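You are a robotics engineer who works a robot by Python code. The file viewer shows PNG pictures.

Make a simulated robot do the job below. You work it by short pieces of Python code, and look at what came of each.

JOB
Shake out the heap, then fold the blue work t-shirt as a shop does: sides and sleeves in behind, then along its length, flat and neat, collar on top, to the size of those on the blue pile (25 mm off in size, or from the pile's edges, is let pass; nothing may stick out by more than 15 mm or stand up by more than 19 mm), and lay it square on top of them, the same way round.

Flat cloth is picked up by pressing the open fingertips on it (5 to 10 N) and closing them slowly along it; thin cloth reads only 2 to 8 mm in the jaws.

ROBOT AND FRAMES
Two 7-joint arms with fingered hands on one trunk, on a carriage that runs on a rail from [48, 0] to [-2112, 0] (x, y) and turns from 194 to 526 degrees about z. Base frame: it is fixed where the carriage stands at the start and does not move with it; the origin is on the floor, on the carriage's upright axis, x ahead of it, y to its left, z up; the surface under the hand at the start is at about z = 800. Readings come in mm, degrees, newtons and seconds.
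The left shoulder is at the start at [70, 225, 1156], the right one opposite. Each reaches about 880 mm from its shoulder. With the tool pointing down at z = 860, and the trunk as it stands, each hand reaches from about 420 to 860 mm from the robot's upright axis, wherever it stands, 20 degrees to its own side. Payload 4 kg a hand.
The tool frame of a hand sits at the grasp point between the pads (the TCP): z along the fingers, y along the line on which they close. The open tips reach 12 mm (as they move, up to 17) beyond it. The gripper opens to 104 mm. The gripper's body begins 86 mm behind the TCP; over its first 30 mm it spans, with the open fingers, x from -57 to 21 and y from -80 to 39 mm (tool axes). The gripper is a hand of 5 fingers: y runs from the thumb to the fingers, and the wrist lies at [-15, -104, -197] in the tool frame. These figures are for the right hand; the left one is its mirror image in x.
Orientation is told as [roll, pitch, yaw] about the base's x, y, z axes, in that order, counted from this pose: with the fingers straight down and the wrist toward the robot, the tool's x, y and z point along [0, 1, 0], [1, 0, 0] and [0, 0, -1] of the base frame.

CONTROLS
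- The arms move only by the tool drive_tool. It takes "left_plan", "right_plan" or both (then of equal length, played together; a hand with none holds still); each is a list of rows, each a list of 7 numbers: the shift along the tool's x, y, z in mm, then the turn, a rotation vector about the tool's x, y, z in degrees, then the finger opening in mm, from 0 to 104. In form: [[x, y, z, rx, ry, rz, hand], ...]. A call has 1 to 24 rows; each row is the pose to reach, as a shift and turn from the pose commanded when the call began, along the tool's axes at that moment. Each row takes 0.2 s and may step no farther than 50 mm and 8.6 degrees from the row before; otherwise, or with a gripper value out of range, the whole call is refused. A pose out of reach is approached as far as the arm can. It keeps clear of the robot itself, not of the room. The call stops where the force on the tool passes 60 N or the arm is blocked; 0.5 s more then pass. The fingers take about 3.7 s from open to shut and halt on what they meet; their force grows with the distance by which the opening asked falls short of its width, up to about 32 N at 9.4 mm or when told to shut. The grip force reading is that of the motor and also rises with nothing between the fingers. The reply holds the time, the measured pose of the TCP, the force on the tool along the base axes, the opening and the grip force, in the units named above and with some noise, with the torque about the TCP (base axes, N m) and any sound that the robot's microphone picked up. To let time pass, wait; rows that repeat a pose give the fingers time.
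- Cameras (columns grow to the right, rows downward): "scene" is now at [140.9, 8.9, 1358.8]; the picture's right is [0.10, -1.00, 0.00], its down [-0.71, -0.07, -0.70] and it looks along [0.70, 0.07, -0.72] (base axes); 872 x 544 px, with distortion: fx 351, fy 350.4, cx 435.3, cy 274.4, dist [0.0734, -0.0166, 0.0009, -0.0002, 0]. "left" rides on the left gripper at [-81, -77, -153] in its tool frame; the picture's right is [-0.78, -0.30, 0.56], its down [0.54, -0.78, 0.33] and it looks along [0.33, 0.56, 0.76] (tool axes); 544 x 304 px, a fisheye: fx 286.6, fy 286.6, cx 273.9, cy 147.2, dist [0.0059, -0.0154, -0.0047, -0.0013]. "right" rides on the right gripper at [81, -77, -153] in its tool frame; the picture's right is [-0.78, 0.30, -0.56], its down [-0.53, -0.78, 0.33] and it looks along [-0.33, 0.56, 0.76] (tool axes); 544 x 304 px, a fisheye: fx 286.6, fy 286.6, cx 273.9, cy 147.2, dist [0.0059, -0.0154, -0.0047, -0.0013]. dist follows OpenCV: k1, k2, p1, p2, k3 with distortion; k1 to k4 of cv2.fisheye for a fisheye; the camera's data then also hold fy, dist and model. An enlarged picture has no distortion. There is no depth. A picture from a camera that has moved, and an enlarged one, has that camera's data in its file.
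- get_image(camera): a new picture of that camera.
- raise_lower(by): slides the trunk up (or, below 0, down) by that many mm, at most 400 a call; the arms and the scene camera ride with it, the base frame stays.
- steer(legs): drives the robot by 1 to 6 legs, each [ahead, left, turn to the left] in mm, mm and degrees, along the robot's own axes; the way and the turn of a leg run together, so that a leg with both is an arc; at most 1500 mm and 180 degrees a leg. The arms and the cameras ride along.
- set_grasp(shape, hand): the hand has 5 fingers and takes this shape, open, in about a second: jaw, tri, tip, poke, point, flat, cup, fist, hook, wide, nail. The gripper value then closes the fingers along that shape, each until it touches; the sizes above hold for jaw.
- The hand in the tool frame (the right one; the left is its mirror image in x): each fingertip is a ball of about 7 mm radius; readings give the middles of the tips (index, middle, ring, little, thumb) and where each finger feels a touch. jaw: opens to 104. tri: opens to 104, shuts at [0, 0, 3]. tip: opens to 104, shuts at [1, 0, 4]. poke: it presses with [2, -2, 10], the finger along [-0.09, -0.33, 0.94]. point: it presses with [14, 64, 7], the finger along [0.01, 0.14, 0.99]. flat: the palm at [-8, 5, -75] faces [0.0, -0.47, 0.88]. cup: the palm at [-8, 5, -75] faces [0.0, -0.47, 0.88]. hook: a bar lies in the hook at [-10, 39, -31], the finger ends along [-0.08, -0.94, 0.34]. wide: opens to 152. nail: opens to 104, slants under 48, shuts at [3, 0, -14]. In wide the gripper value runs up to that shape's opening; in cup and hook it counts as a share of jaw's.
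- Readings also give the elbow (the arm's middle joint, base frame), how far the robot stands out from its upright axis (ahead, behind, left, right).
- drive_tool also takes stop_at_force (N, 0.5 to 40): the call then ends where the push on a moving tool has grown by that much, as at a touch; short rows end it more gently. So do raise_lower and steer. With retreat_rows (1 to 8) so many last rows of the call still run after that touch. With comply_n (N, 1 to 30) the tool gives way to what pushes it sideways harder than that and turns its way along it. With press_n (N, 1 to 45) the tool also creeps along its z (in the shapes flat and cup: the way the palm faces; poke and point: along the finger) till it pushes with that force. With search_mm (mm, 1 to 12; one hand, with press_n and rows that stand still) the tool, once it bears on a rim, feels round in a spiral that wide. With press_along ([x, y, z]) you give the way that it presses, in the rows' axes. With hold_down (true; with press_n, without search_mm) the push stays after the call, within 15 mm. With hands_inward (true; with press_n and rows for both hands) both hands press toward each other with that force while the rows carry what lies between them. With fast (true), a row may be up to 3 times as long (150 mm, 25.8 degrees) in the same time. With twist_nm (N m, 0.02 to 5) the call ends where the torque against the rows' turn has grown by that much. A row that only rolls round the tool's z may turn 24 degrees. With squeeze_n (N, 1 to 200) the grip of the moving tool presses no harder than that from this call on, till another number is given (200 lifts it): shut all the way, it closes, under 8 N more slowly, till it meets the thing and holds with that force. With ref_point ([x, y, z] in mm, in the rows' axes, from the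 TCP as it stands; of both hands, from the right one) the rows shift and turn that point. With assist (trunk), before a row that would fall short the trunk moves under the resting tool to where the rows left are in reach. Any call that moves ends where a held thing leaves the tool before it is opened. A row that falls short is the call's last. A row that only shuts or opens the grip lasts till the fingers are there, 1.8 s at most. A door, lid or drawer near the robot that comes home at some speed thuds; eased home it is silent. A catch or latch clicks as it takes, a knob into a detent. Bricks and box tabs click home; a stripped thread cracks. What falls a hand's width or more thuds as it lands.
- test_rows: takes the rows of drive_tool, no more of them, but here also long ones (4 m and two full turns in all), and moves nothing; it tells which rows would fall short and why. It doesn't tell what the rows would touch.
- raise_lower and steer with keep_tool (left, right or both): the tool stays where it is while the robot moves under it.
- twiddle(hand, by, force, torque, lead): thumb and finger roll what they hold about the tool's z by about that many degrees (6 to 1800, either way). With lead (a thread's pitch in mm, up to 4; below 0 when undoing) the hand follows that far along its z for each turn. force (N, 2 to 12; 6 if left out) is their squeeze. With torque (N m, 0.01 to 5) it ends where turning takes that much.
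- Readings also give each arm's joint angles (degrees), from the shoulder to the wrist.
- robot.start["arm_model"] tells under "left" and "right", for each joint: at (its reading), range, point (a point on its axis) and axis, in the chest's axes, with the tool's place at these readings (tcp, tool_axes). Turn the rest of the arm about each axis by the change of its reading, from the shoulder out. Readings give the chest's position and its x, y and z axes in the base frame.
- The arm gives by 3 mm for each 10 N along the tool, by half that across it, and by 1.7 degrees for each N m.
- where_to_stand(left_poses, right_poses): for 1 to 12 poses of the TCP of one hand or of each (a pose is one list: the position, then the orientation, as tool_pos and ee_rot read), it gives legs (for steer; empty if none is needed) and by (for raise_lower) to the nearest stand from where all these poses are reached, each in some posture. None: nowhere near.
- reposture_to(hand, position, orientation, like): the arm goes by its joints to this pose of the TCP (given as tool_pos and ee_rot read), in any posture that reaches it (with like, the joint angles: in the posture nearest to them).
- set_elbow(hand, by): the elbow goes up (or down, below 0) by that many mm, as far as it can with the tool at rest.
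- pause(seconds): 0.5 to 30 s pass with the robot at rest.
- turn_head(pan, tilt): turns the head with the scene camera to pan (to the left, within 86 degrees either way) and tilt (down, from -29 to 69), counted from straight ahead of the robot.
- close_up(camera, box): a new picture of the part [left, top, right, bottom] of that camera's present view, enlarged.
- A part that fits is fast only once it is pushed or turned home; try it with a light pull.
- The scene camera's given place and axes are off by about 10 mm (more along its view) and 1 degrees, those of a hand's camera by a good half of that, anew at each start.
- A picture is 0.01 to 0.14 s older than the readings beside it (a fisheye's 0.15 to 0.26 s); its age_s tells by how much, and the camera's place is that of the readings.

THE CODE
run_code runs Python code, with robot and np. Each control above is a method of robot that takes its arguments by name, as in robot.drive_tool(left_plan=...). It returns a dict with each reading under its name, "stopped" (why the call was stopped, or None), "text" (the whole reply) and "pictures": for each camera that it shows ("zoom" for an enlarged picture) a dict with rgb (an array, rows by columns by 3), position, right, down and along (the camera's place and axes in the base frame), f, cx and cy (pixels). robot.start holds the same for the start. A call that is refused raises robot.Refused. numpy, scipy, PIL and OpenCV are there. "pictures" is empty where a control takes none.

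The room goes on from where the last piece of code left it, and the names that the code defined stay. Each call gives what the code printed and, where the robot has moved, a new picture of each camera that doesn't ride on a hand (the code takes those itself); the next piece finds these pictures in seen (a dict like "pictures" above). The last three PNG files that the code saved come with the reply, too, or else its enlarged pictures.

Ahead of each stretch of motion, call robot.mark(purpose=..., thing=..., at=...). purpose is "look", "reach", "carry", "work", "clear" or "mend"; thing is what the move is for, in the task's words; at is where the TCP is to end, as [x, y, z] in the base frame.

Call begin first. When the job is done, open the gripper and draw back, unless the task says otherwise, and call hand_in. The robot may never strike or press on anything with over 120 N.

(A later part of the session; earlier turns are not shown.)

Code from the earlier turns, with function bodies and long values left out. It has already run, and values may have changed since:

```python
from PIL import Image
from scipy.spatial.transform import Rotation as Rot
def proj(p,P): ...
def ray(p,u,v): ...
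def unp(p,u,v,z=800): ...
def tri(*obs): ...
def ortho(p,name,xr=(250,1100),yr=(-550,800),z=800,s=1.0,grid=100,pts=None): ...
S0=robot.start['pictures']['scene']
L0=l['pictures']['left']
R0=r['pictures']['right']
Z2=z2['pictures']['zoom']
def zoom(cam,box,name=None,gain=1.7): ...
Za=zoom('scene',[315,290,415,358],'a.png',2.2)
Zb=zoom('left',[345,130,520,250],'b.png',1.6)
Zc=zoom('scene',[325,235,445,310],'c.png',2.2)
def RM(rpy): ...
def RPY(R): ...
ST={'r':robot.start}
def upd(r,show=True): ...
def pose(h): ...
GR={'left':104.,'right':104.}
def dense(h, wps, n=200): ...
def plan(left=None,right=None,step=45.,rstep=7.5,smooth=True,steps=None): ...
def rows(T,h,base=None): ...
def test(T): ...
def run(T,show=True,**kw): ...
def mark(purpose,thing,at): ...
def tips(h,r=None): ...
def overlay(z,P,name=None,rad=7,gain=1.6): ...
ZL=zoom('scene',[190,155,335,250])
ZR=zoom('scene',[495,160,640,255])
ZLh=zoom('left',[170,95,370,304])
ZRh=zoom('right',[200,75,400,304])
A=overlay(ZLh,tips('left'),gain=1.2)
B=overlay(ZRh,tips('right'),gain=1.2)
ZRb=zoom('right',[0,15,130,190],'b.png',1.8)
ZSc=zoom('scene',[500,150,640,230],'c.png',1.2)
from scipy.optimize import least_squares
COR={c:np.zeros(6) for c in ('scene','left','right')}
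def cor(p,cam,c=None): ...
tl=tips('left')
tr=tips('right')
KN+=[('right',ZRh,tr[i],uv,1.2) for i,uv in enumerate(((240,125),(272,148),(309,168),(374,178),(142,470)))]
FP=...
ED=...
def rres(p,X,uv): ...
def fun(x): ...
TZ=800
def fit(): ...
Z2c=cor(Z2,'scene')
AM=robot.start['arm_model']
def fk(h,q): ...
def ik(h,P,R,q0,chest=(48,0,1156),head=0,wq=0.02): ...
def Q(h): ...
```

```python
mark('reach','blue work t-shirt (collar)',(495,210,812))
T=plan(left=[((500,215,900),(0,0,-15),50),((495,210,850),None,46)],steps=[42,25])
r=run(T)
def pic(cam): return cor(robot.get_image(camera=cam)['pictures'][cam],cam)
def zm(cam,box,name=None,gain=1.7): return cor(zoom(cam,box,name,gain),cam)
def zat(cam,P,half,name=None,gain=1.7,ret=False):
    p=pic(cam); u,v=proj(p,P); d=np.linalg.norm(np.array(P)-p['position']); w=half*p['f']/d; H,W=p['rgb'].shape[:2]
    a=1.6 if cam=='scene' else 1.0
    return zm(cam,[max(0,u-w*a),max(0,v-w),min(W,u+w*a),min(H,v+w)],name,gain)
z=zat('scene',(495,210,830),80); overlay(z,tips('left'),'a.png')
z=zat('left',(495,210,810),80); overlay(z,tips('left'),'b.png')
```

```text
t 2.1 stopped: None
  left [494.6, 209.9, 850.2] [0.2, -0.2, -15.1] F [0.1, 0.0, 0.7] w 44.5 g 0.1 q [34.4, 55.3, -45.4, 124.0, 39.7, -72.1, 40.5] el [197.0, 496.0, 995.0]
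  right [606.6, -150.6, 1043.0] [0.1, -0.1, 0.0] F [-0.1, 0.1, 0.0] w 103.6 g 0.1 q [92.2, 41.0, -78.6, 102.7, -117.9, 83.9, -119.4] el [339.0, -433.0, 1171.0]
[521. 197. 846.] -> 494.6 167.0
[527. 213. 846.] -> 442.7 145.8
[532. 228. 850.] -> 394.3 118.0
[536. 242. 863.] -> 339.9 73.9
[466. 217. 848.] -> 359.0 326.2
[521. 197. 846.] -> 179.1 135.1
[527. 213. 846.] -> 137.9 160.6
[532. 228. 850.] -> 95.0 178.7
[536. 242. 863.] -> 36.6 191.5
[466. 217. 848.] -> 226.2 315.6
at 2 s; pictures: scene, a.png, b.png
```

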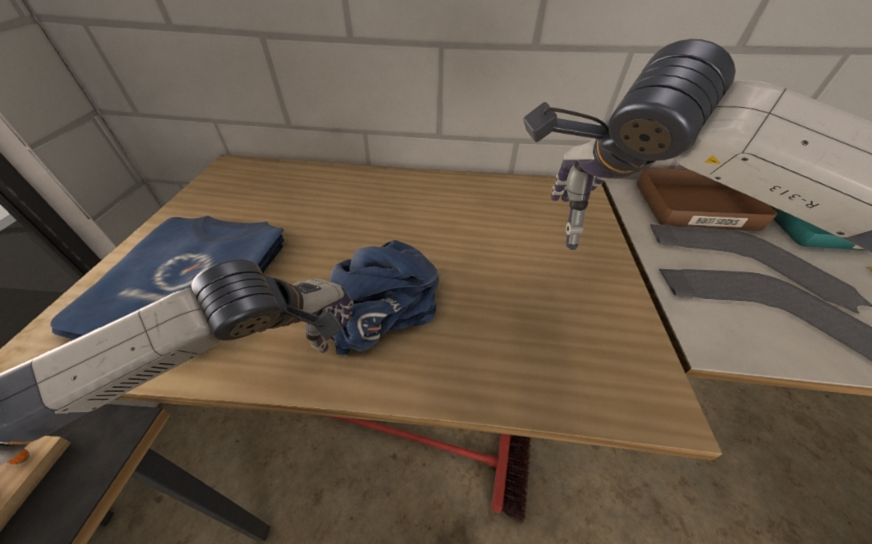

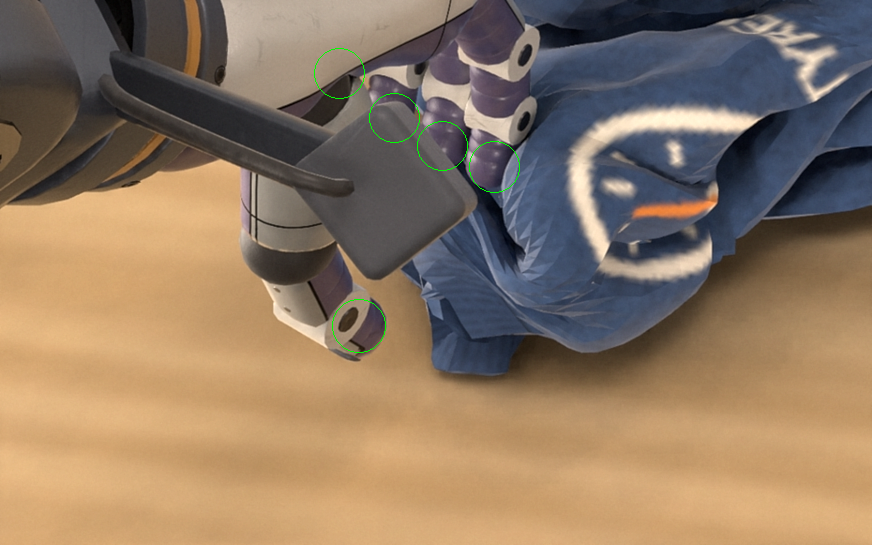

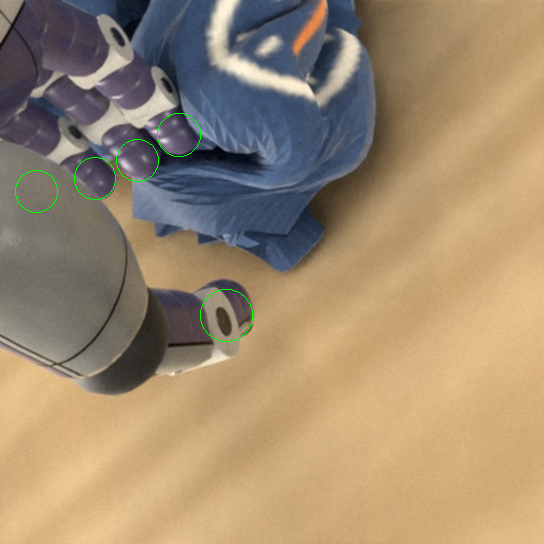

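```python
r=run(plan(left=[((495,210,820),None,None)],step=15,smooth=False))
r=run(plan(left=[((495,210,803),None,None)],step=4,smooth=False),stop_at_force=3)
print(r['text'])
def pinch(hands,g0,press=7,n=6,**kw):
    gs=list(np.linspace(g0,0,n+1)[1:])
    rw=[[0,0,0,0,0,0,float(g0)]]*3+[[0,0,0,0,0,0,float(g)] for g in gs]+[[0,0,0,0,0,0,0.]]*2
    r=robot.drive_tool(**{h+'_plan':rw for h in hands},press_n=press,**kw)
    for h in hands: GR[h]=0.
    return upd(r)
r=pinch(['left'],46); print(r['text'])
z=zat('left',(495,210,810),80,'b.png')
```

```text
t 3.2 stopped: None
  left [495.3, 210.0, 823.5] [0.0, -0.4, -15.1] F [0.0, 0.7, 7.1] w 44.8 g 0.0 q [31.4, 54.8, -46.5, 121.8, 36.6, -68.2, 40.4] el [190.0, 494.0, 986.0]
  right [605.8, -150.7, 1043.5] [0.1, -0.1, 0.0] F [-0.1, 0.0, 0.1] w 103.6 g 0.1 q [92.2, 41.0, -78.6, 102.7, -117.9, 83.9, -119.4] el [339.0, -433.0, 1171.0]
!! err 20.8 time: 4.4
left_tool_pos: [495.5, 209.3, 823.8]
left_ee_rot: [-0.2, -1.0, -15.1]
left_wrist_force: [-1.2, 0.9, 4.5]
left_moment: [-0.07, -0.16, 0.01]
left_gripper_width: 44.2
left_grasp_force: 0.1
left_shape: jaw
left_fingertips: [[-5.4, 29.1, 4.8], [10.8, 31.5, 3.8], [27.0, 31.2, 0.4], [41.9, 31.6, -12.3], [0.3, -30.9, 3.2]]
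left_joint angles: [31.0, 54.9, -46.2, 122.0, 36.3, -67.6, 40.6]
left_elb
t 4.4 stopped: stopped in row 3 (left hand): the force on the tool changed by as much as was asked; the commanded pose now lies on the row's line, as far along as the tool got
  left [495.5, 209.3, 823.8] [-0.2, -1.0, -15.1] F [-1.2, 0.9, 4.5] w 44.2 g 0.1 q [31.0, 54.9, -46.2, 122.0, 36.3, -67.6, 40.6] el [189.0, 495.0, 986.0]
  right [605.9, -150.8, 1043.4] [0.1, -0.1, 0.0] F [-0.2, 0.3, 0.0] w 103.6 g 0.0 q [92.2, 41.0, -78.6, 102.7, -117.9, 83.9, -119.4] el [339.0, -433.0, 1171.0]
time: 4.4
left_tool_pos: [495.5, 209.3, 823.8]
left_ee_rot: [-0.2, -1.0, -15.1]
left_wrist_force: [-1.2, 0.9, 4.5]
left_moment: [-0.07, -0.16, 0.01]
left_gripper_width: 44.2
left_grasp_force: 0.1
left_shape: jaw
left_fingertips: [[-5.4, 29.1, 4.8], [10.8, 31.5, 3.8], [27.0, 31.2, 0.4], [41.9, 31.6, -12.3], [0.3, -30.9, 3.2]]
left_joint angles: [31.0, 54.9, -46.2, 122.0, 36.3, -67.6, 40.6]
left_elbow: [189.0, 495.0, 986.0]
right_tool_pos: [605.9, -150.8, 1043.4]
right_ee_rot: [0.1, -0.1, 0.0]
right_wrist_force: [-0.2, 0.3, 0.0]
right_moment: [-0.05, -0.01, -0.03]
right_gripper_width: 103.6
right_grasp_force: 0.0
right_shape: jaw
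right_fingertips: [[6.3, 57.6, 2.5], [-10.2, 59.7, 3.8], [-28.0, 58.5, -0.3], [-42.8, 57.6, -18.3], [-0.4, -58.3, 2.8]]
right_joint angles: [92.2, 41.0, -78.6, 102.7, -117.9, 83.9, -119.4]
right_elbow: [339.0, -433.0, 1171.0]
left joints allow a turn about the tool's z of: [210.0, -60.0]
trunk travel left (down, up): [-652.0, 288.0]
robot x, y, heading: [0.6, -1.0, -0.1]
stands out: [680.0, 2330.0, 570.0, 500.0]
chest position: [-0.9, -0.1, 1156.4]
chest axes: [[1.0, 0.0, 0.0009], [0.0, 1.0, 0.0001], [-0.0009, -0.0001, 1.0]]
head pan, tilt: [5.6, 45.7]
stopped in row 3 (left hand): the force on the tool changed by as much as was asked; the commanded pose now lies on the row's line, as far along as the tool got
t 9.0 stopped: None
  left [496.1, 210.3, 818.0] [-0.1, -0.3, -15.1] F [0.7, 2.2, 7.9] w 5.0 g 32.0 q [30.9, 54.5, -46.5, 121.2, 36.2, -67.6, 40.1] el [189.0, 493.0, 984.0]
  right [605.9, -150.7, 1043.4] [0.1, -0.1, 0.0] F [-0.3, -0.1, 0.3] w 103.6 g 0.1 q [92.2, 41.0, -78.6, 102.7, -117.9, 83.9, -119.4] el [339.0, -433.0, 1171.0]
time: 9.0
left_tool_pos: [496.1, 210.3, 818.0]
left_ee_rot: [-0.1, -0.3, -15.1]
left_wrist_force: [0.7, 2.2, 7.9]
left_mean force: [0.63, 0.25, 5.28]
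left_moment: [-0.06, -0.04, 0.01]
left_gripper_width: 5.0
left_grasp_force: 32.0
left_shape: jaw
left_fingertips: [[-6.6, 12.1, 4.2], [11.5, 9.0, 3.4], [27.0, 6.6, -0.1], [43.6, 8.5, -11.9], [0.2, -0.9, -0.6]]
left_joint angles: [30.9, 54.5, -46.5, 121.2, 36.2, -67.6, 40.1]
left_elbow: [189.0, 493.0, 984.0]
right_tool_pos: [605.9, -150.7, 1043.4]
right_ee_rot: [0.1, -0.1, 0.0]
right_wrist_force: [-0.3, -0.1, 0.3]
right_mean force: [-0.18, 0.21, 0.22]
right_moment: [0.0, -0.01, 0.0]
right_gripper_width: 103.6
right_grasp_force: 0.1
right_shape: jaw
right_fingertips: [[6.3, 57.6, 2.5], [-10.2, 59.7, 3.8], [-28.0, 58.5, -0.3], [-42.8, 57.6, -18.3], [-0.4, -58.3, 2.8]]
right_joint angles: [92.2, 41.0, -78.6, 102.7, -117.9, 83.9, -119.4]
right_elbow: [339.0, -433.0, 1171.0]
left joints allow a turn about the tool's z of: [210.0, -60.0]
trunk travel left (down, up): [-652.0, 288.0]
robot x, y, heading: [0.6, -1.0, -0.1]
stands out: [680.0, 2330.0, 570.0, 500.0]
chest position: [-0.9, -0.1, 1156.5]
chest axes: [[1.0, 0.0001, 0.0009], [-0.0001, 1.0, 0.0001], [-0.0009, -0.0001, 1.0]]
head pan, tilt: [5.6, 45.7]
at 9 s; pictures: scene, b.png
```

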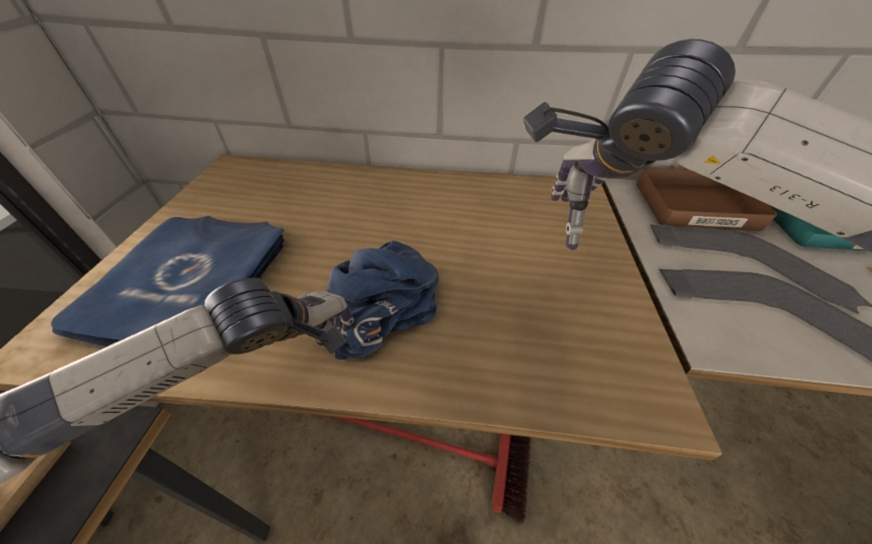

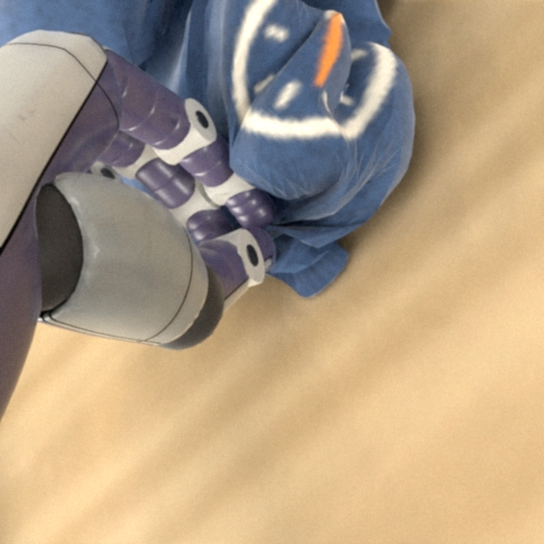

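```python
mark('work','blue work t-shirt (lift out of the heap)',(600,130,1565))
r=run(plan(left=[((510,200,900),None,0),((560,160,1080),(0,-20,-22),0),((600,130,1280),(0,-45,-30),0)],steps=[30,45,45]))
if not r['stopped'] and r['left_gripper_width']>1:
    r=upd(robot.raise_lower(by=285))
```

```text
!! err 379.1 time: 10.6
left_tool_pos: [515.4, 194.6, 916.2]
left_ee_rot: [-0.3, -2.1, -15.6]
left_wrist_force: [0.1, -0.2, -0.2]
left_moment: [0.01, 0.01, -0.01]
left_gripper_width: 0.0
left_grasp_force: 4.6
left_shape: jaw
left_fingertips: [[-6.4, 6.6, 4.2], [10.8, 4.8, 4.7], [26.8, 3.3, 0.4], [42.2, 4.1, -11.5], [0.9, 9.3, -3.9]]
left_joint angles: [42.7, 51.5, -42.3, 124.0, 45.5, -80.0, 39.0]
left_elbow: [
t 10.6 stopped: stopped in row 4 (left hand): the held thing left the tool; the commanded pose is now the measured one
  left [515.4, 194.6, 916.2] [-0.3, -2.1, -15.6] F [0.1, -0.2, -0.2] w 0.0 g 4.6 q [42.7, 51.5, -42.3, 124.0, 45.5, -80.0, 39.0] el [232.0, 483.0, 1003.0]
  right [606.6, -150.3, 1043.2] [0.1, -0.1, 0.0] F [-0.7, 0.1, 0.5] w 103.6 g 0.1 q [92.2, 41.0, -78.6, 102.7, -117.9, 83.9, -119.4] el [339.0, -433.0, 1171.0]
at 11 s; pictures: scene
```

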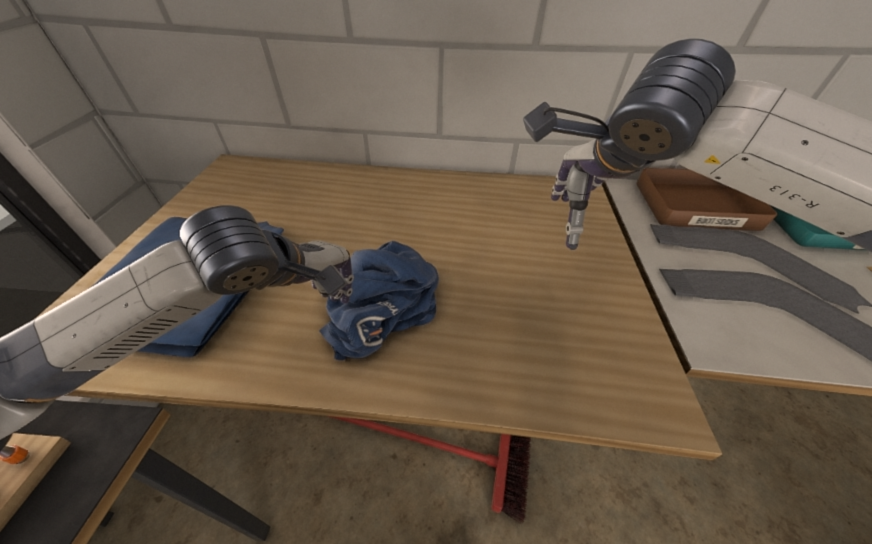

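```python
print(r['text'])
z=zat('left',(500,205,810),90,'a.png')
z2_=zat('scene',(505,200,830),70,'b.png',2.0)
z3=zat('left',pose('left')[0],40,'c.png')
```

```text
time: 10.6
left_tool_pos: [515.4, 194.6, 916.2]
left_ee_rot: [-0.3, -2.1, -15.6]
left_wrist_force: [0.1, -0.2, -0.2]
left_moment: [0.01, 0.01, -0.01]
left_gripper_width: 0.0
left_grasp_force: 4.6
left_shape: jaw
left_fingertips: [[-6.4, 6.6, 4.2], [10.8, 4.8, 4.7], [26.8, 3.3, 0.4], [42.2, 4.1, -11.5], [0.9, 9.3, -3.9]]
left_joint angles: [42.7, 51.5, -42.3, 124.0, 45.5, -80.0, 39.0]
left_elbow: [232.0, 483.0, 1003.0]
right_tool_pos: [606.6, -150.3, 1043.2]
right_ee_rot: [0.1, -0.1, 0.0]
right_wrist_force: [-0.7, 0.1, 0.5]
right_moment: [-0.03, -0.07, -0.02]
right_gripper_width: 103.6
right_grasp_force: 0.1
right_shape: jaw
right_fingertips: [[6.3, 57.6, 2.5], [-10.2, 59.7, 3.8], [-28.0, 58.5, -0.3], [-42.8, 57.6, -18.3], [-0.4, -58.3, 2.8]]
right_joint angles: [92.2, 41.0, -78.6, 102.7, -117.9, 83.9, -119.4]
right_elbow: [339.0, -433.0, 1171.0]
left joints allow a turn about the tool's z of: [210.0, -120.0]
trunk travel left (down, up): [-651.0, 289.0]
robot x, y, heading: [0.6, -1.0, -0.1]
stands out: [680.0, 2330.0, 560.0, 500.0]
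chest position: [-0.1, 0.2, 1156.5]
chest axes: [[1.0, 0.0, 0.0001], [0.0, 1.0, -0.0002], [-0.0001, 0.0002, 1.0]]
head pan, tilt: [5.6, 45.7]
stopped in row 4 (left hand): the held thing left the tool; the commanded pose is now the measured one
at 11 s; pictures: a.png, b.png, c.png
```

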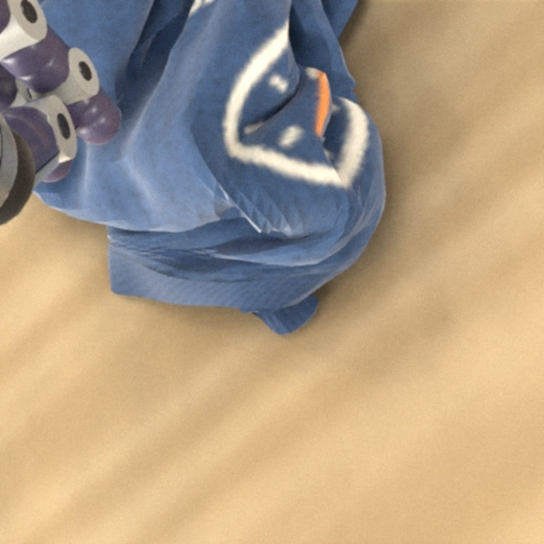

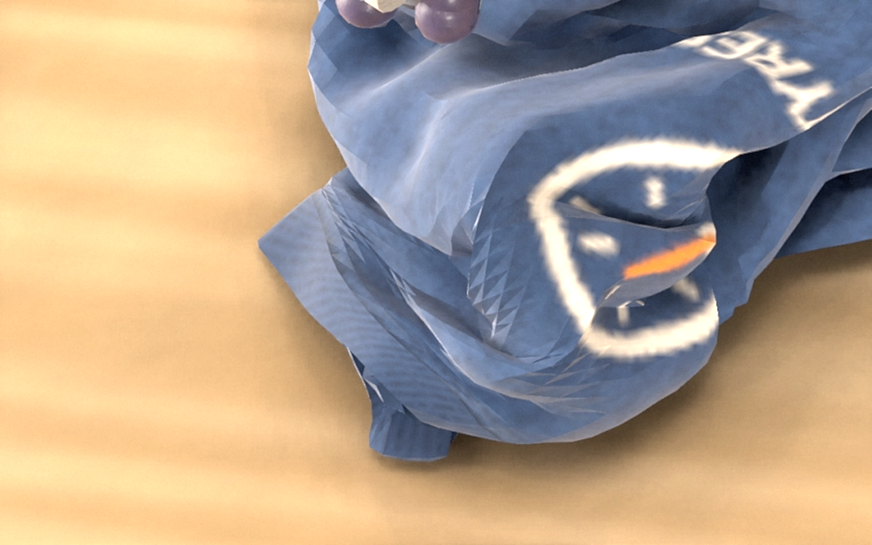

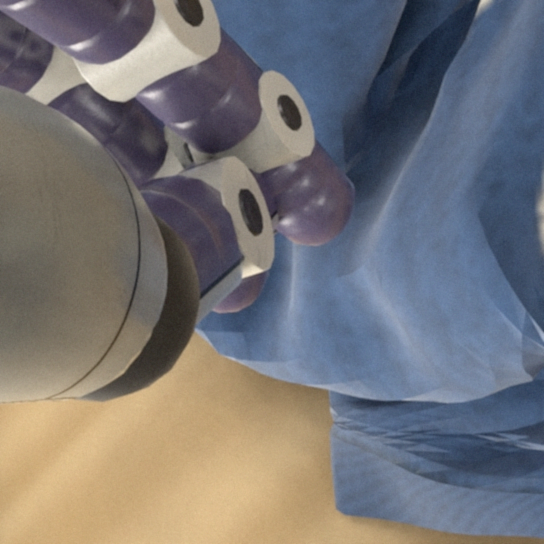

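```python
for n,a,b in [('tabL',(373,452),(283,334)),('tabR',(447,457),(319,305)),('collar corner',(260,243),(112,292)),('collar back corner',(347,168),(108,226)),('needle',(625,275),(319,135)),('gauge',(533,195),(232,148)),('band/tab',(347,345),(240,309))]:
    print(n,*tri((z2_,*a),(z,*b)))
print('tab 3 views',*tri((z2_,373,452),(z,283,334),(cor(Zb,'left'),250,372)))
```

```text
tabL [471.74 209.89 800.79] [0.9, 0.9]
tabR [470.24 191.3  804.03] [0.2, 0.2]
collar corner [531.8  259.68 795.92] [0.3, 0.3]
collar back corner [548.99 238.97 808.63] [0.4, 0.4]
needle [495.1  146.78 852.08] [0.7, 0.7]
gauge [505.31 168.54 867.15] [1.3, 1.3]
band/tab [476.02 207.44 841.95] [2.7, 2.7]
tab 3 views [479.12 213.52 786.07] [2.5, 3.8, 3.8]
at 11 s; pictures: none, as the robot has not moved
```

```python
GR['left']=0.
T=plan(left=[((516,203,895),(0,0,30),66),((515,207,835),(0,0,42),66)],steps=[40,25],rstep=6)
test(T)
mark('mend','blue work t-shirt (grip the collar again)',(515,207,815))
r=run(T)
z=zat('scene',(515,207,830),80); overlay(z,tips('left'),'a.png')
z=zat('left',(515,207,810),80); overlay(z,tips('left'),'b.png')
```

```text
11 rows; every row is in reach
left fingertips at the last pose, as now bent (base frame): [[524.0, 204.0, 831.0], [509.0, 218.0, 831.0], [500.0, 230.0, 835.0], [490.0, 242.0, 847.0], [521.0, 214.0, 838.0]]
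t 13.5 stopped: None
  left [515.5, 207.0, 834.8] [-0.1, -0.1, 42.2] F [-0.2, 0.1, 0.6] w 64.7 g 0.1 q [38.2, 34.3, -50.1, 115.4, 13.9, -112.3, 87.3] el [259.0, 404.0, 937.0]
  right [606.6, -150.6, 1043.0] [0.1, -0.1, 0.0] F [-0.5, 0.2, 0.3] w 103.6 g 0.0 q [92.2, 41.0, -78.6, 102.7, -118.0, 83.9, -119.4] el [339.0, -433.0, 1171.0]
[549. 229. 832.] -> 386.9 167.6
[538. 242. 831.] -> 334.4 194.1
[527. 254. 835.] -> 277.1 213.4
[518. 266. 847.] -> 213.9 208.9
[486. 179. 832.] -> 503.2 367.5
[549. 229. 832.] -> 198.4 130.2
[538. 242. 831.] -> 164.7 154.3
[527. 254. 835.] -> 124.5 175.4
[518. 266. 847.] -> 70.8 184.4
[486. 179. 832.] -> 272.4 363.1
at 14 s; pictures: scene, a.png, b.png
```

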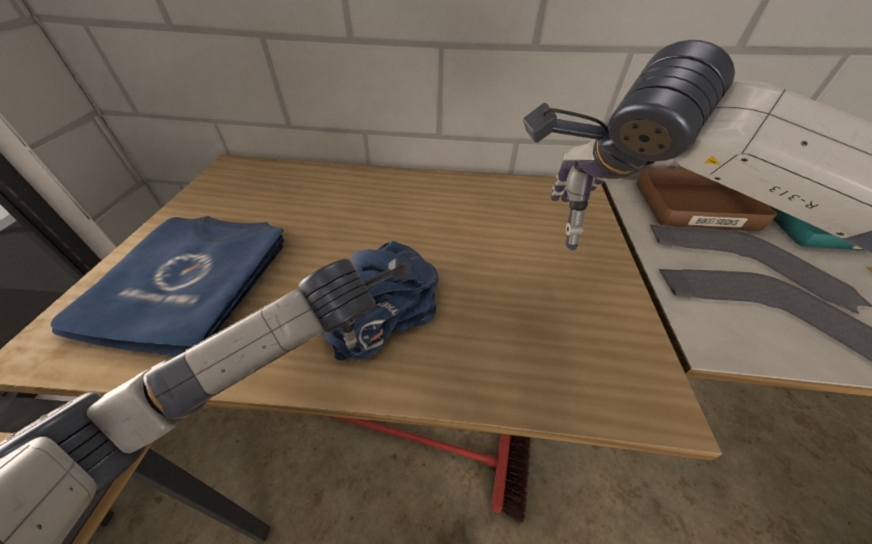

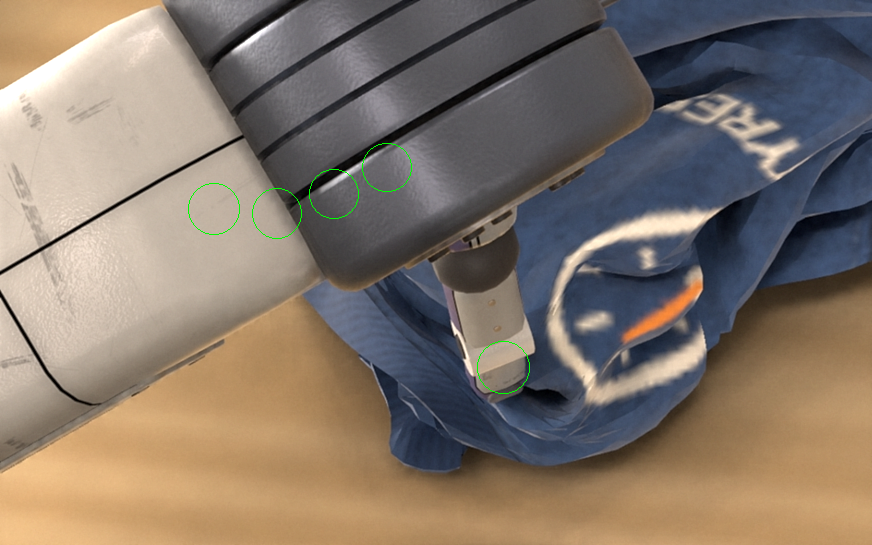

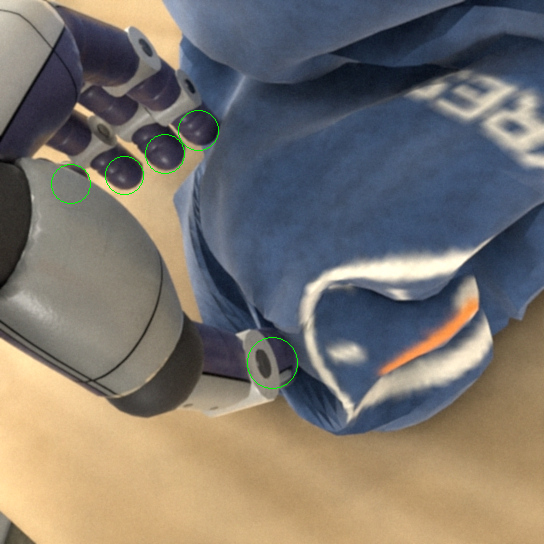

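```python
r=run(plan(left=[((517,205,808),None,None)],step=5,smooth=False),stop_at_force=5,show=False)
print(r['left_tool_pos'],r['left_wrist_force'],r['left_fingertips'])
r=pinch(['left'],66,press=8,n=8,squeeze_n=20); print(r['left_fingertips'])
z=zat('left',pose('left')[0],60,'b.png')
```

```text
!! err 12.3 time: 15.5
left_tool_pos: [516.0, 205.5, 820.2]
left_ee_rot: [-0.1, -0.1, 42.1]
left_wrist_force: [0.1, -0.1, 2.7]
left_moment: [-0.04, 0.04, 0.0]
left_gripper_width: 46.5
left_grasp_force: 3.0
left_shape: jaw
left_fingertips: [[-6.0, 28.9, 4.9], [11.3, 28.8, 3.3], [26.5, 24.8, -0.6], [42.4, 26.1, -12.0], [0.4, -31.5, 3.8]]
left_joint angles: [36.9, 34.0, -50.7, 114.2, 12.5, -110.3, 87.6]
left_elb
[516.0, 205.5, 820.2] [0.1, -0.1, 2.7] [[-6.0, 28.9, 4.9], [11.3, 28.8, 3.3], [26.5, 24.8, -0.6], [42.4, 26.1, -12.0], [0.4, -31.5, 3.8]]
t 19.6 stopped: None
  left [516.2, 205.3, 818.2] [-0.2, -0.3, 42.1] F [0.2, 0.3, 7.5] w 17.1 g 20.6 q [36.6, 34.0, -50.8, 114.0, 12.1, -109.9, 87.7] el [254.0, 402.0, 931.0]
  right [605.9, -150.9, 1043.4] [0.1, -0.1, 0.0] F [-0.2, 0.0, -0.1] w 103.6 g 0.0 q [92.2, 41.0, -78.6, 102.7, -118.0, 83.9, -119.4] el [339.0, -433.0, 1171.0]
[[-4.9, 17.0, 3.1], [11.2, 16.6, 4.8], [27.9, 14.9, 1.2], [42.9, 13.9, -11.8], [-0.7, -6.3, 0.5]]
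at 20 s; pictures: scene, b.png
```

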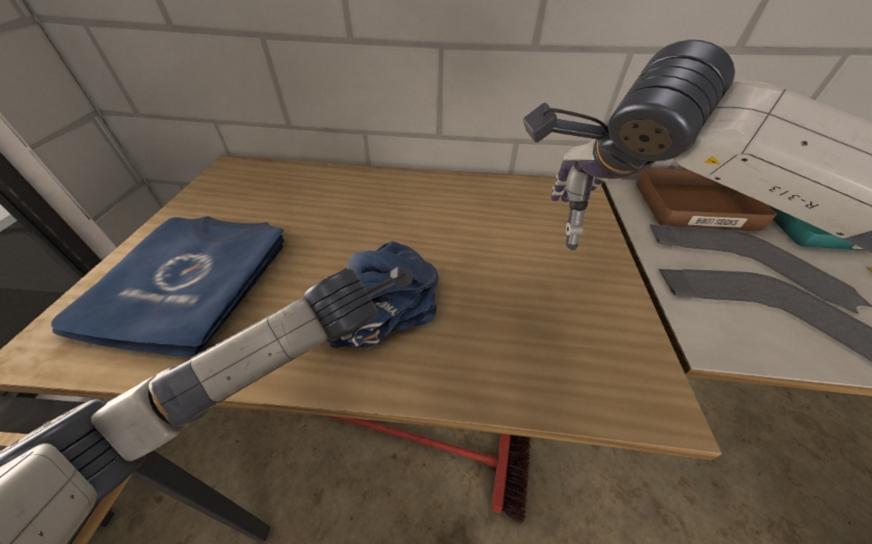

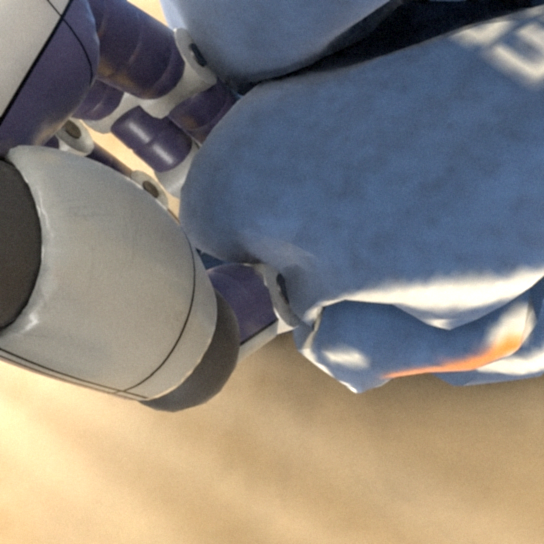

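```python
mark('work','blue work t-shirt (lift out of the heap)',(600,130,1565))
r=run(plan(left=[((522,200,880),(0,0,36),0),((560,165,1080),(0,-15,0),0),((600,130,1280),(0,-45,-30),0)],steps=[20,40,45]))
print(r['left_fingertips'])
if not r['stopped'] and r['left_gripper_width']>1:
    r=upd(robot.raise_lower(by=285))
```

```text
t 23.6 stopped: None
  left [602.7, 130.8, 1275.8] [0.0, -44.6, -30.1] F [0.2, 0.2, -1.3] w 12.9 g 18.9 q [70.9, 35.6, -25.5, 112.0, 52.8, -71.0, 22.8] el [342.0, 416.0, 1081.0]
  right [606.8, -150.5, 1042.9] [0.1, -0.1, 0.0] F [0.0, 0.4, 0.2] w 103.6 g 0.1 q [92.3, 41.0, -78.5, 102.6, -117.9, 83.9, -119.4] el [339.0, -433.0, 1171.0]
[[-5.2, 16.9, 3.9], [10.9, 13.8, 2.5], [28.0, 10.6, 0.7], [43.1, 11.4, -12.0], [-3.5, -5.3, -0.4]]
t 27.8 stopped: None
  left [603.2, 130.8, 1559.9] [-0.1, -44.6, -29.9] F [-0.1, 0.0, -1.2] w 12.9 g 19.8 q [70.8, 35.9, -25.7, 112.2, 52.7, -70.6, 23.1] el [341.0, 417.0, 1367.0]
  right [607.3, -150.5, 1327.1] [0.1, 0.0, 0.0] F [0.0, 0.4, 0.0] w 103.6 g 0.1 q [92.3, 41.0, -78.9, 102.7, -117.9, 83.7, -119.3] el [339.0, -433.0, 1457.0]
at 28 s; pictures: scene
```

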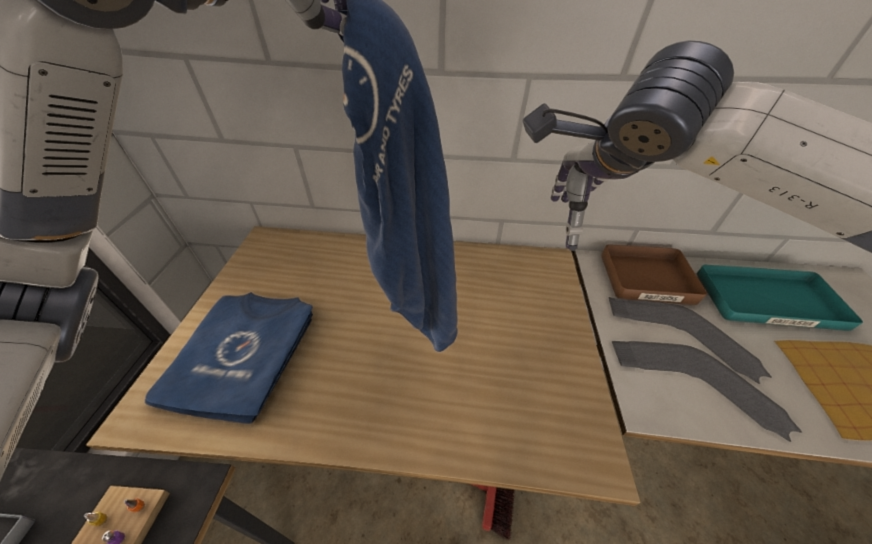

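```python
mark('look','blue work t-shirt',pose('left')[0])
upd(robot.turn_head(pan=10,tilt=33),False)
S1=pic('scene'); L1=pic('left'); R1=pic('right')
Image.fromarray(np.clip(np.vstack([L1['rgb'],R1['rgb']])*1.3,0,255).astype(np.uint8)).resize((1088,1216),Image.LANCZOS).save('c.png')
Za=zm('scene',[290,40,540,270],'a.png',2.0)
Zb=zm('scene',[310,230,540,450],'b.png',2.0)
```

```text
at 29 s; pictures: scene, c.png, a.png, b.png
```

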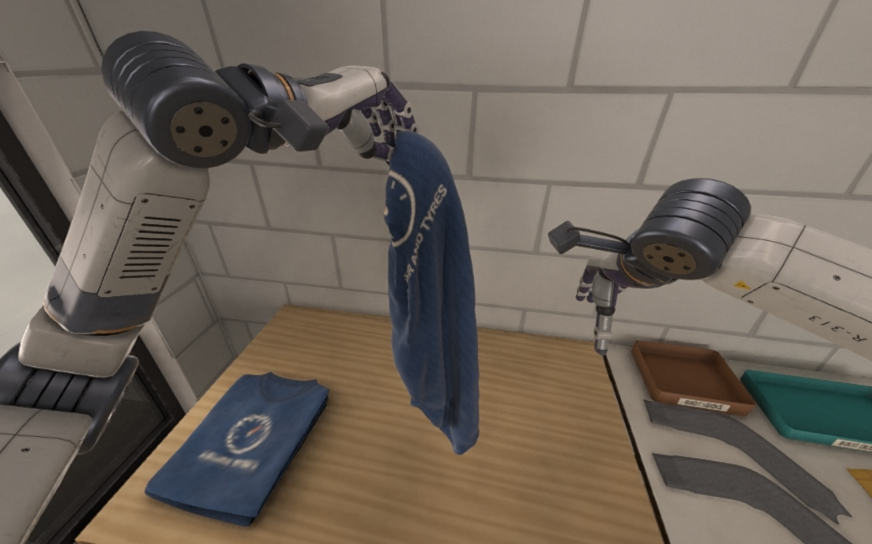

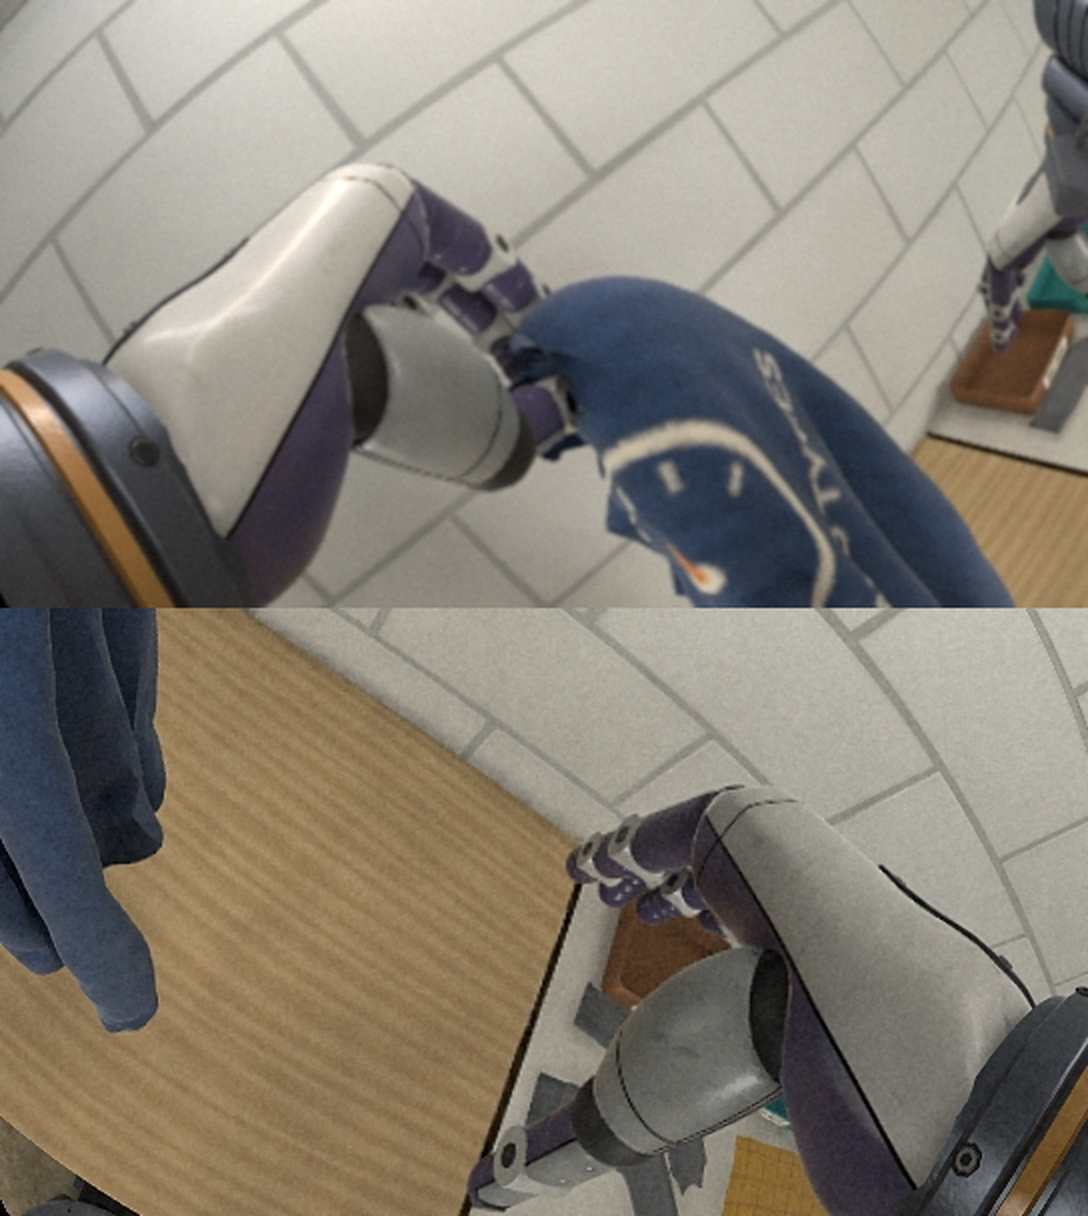

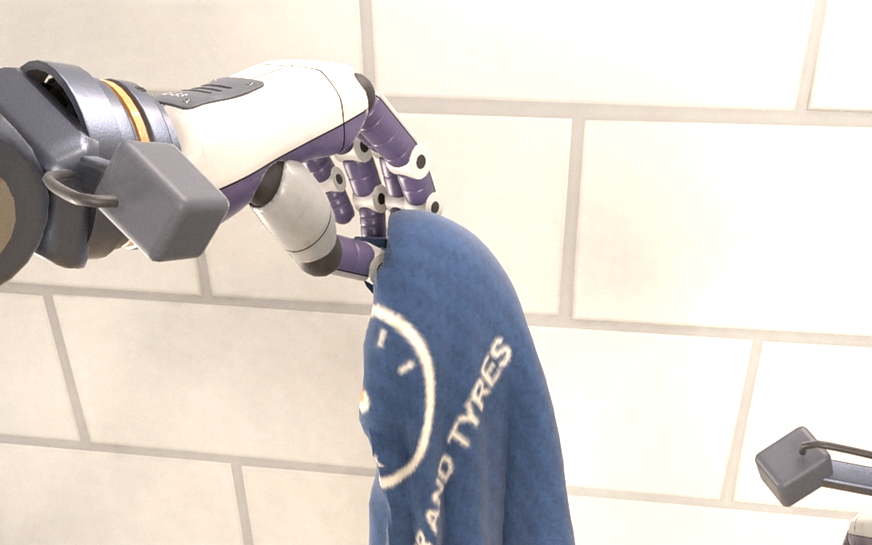

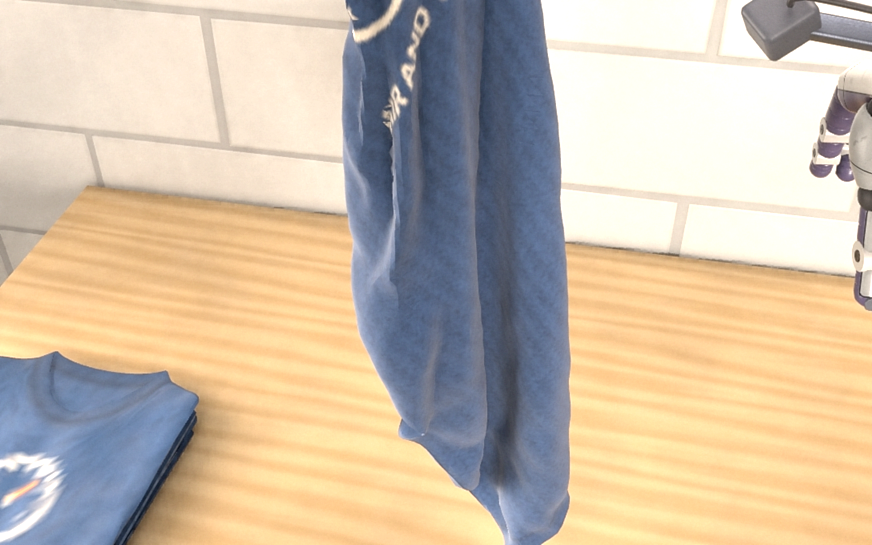

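```python
print(tri((S1,460,453),(R1,64,211)))
Zr=zm('right',[0,0,130,225],'a.png',2.0)
Zl=zm('left',[230,120,420,304],'b.png',2.0)
Zs=zm('scene',[360,115,470,230],'c.png',2.2)
```

```text
(array([ 557.39,   20.19, 1001.9 ]), [7.3, 7.3])
at 29 s; pictures: a.png, b.png, c.png
```

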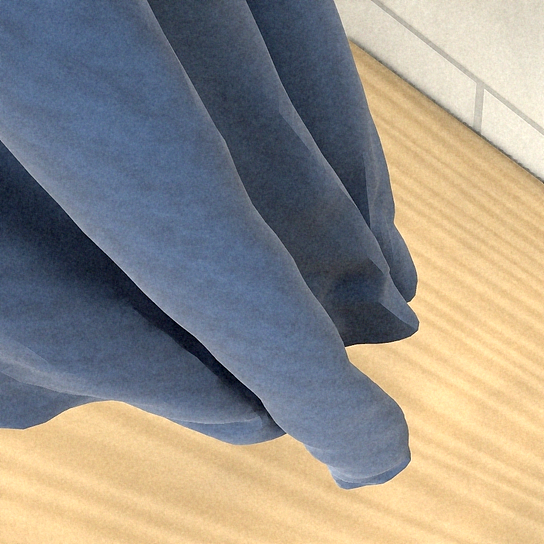

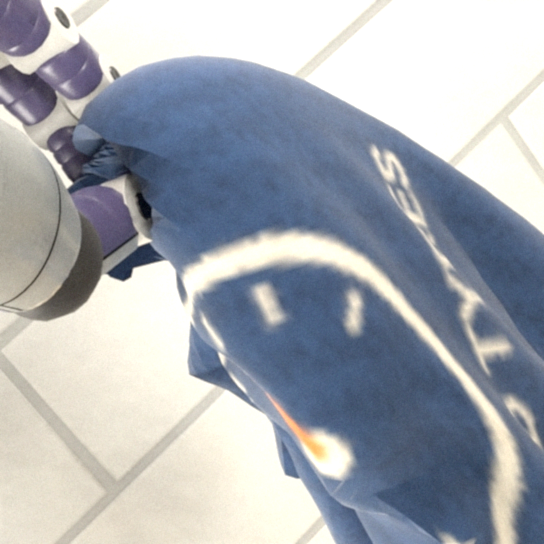

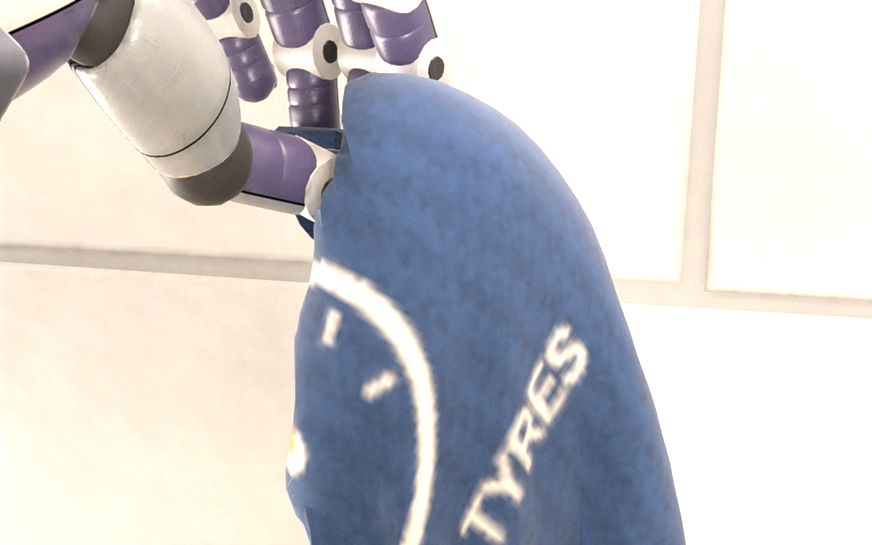

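```python
T=plan(left=[((590,170,1510),(0,-30,-80),0),((570,200,1460),(0,-15,-135),0)],rstep=7)
test(T)
q=Q('left')
for p,o,g in T['left']:
    q,e,er,pts=ik('left',p,o,q,ST['r']['chest position'])
print(q.round(),e,er,pts[3].round(),pts[5].round())
```

```text
17 rows; left hand would fall short: row 16, 17 (row 16: joint 5, 6 at its end (1 is at the shoulder); short by 4.0 mm and 5.0 degrees; no clear posture reaches the last pose from here; it does with the tool turned by [0.0, -15.0, 3.0] degrees about the base axes; with assist the robot looks for a place from which the rows are in reach)
left fingertips at the last pose, as now bent (base frame): [[554.0, 191.0, 1461.0], [568.0, 182.0, 1461.0], [583.0, 173.0, 1462.0], [595.0, 164.0, 1475.0], [571.0, 206.0, 1459.0]]
[ 115.   27. -113.   46.  163. -114. -103.] 14.860263231637491 4.173398125527964 [ 354.  365. 1568.] [ 662.  297. 1622.]
at 29 s; pictures: scene
```

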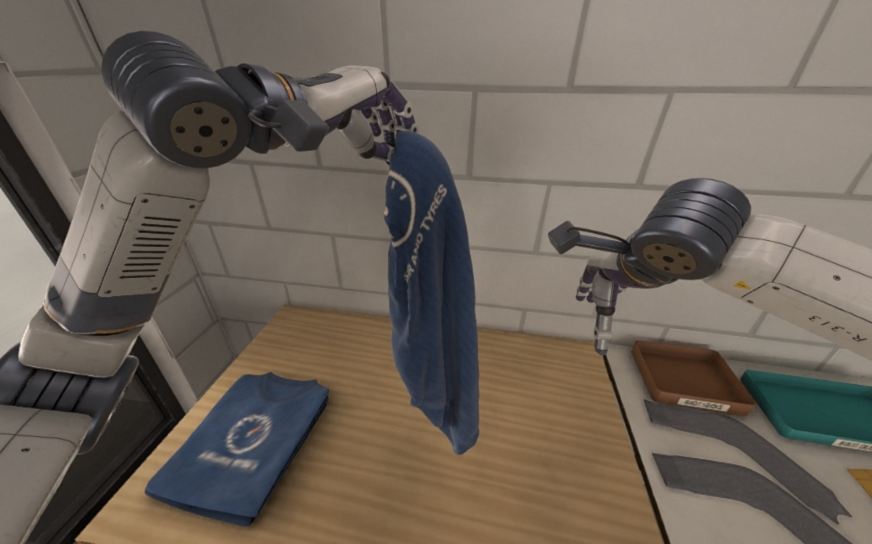

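```python
T=plan(left=[((590,90,1510),(0,-32,-75),0),((570,50,1470),(0,-20,-125),0)],rstep=7)
r=test(T)
if 'every row' in r['text']:
    mark('look','blue work t-shirt (turn it to find the shoulders)',(570,50,1470))
    r=run(T)
    S1=pic('scene'); R1=pic('right'); L1=pic('left')
    Image.fromarray(np.clip(np.vstack([L1['rgb'],R1['rgb']])*1.5,0,255).astype(np.uint8)).resize((1088,1216),Image.LANCZOS).save('c.png')
    zat('scene',(540,30,1330),170,'a.png',2.2)
```

```text
15 rows; every row is in reach
left fingertips at the last pose, as now bent (base frame): [[556.0, 38.0, 1473.0], [571.0, 33.0, 1472.0], [587.0, 26.0, 1473.0], [601.0, 20.0, 1486.0], [569.0, 56.0, 1469.0]]
t 32.5 stopped: None
  left [570.1, 49.3, 1470.8] [0.2, -20.0, -125.4] F [-0.1, -0.3, -1.2] w 10.4 g 19.7 q [93.5, 9.9, -47.4, 39.5, 120.9, -115.3, -71.2] el [406.0, 269.0, 1476.0]
  right [607.0, -150.9, 1328.1] [0.1, -0.1, 0.0] F [-0.2, -0.2, 0.3] w 103.6 g 0.1 q [92.3, 41.0, -78.8, 102.7, -117.9, 83.8, -119.3] el [339.0, -433.0, 1457.0]
at 34 s; pictures: scene, c.png, a.png
```

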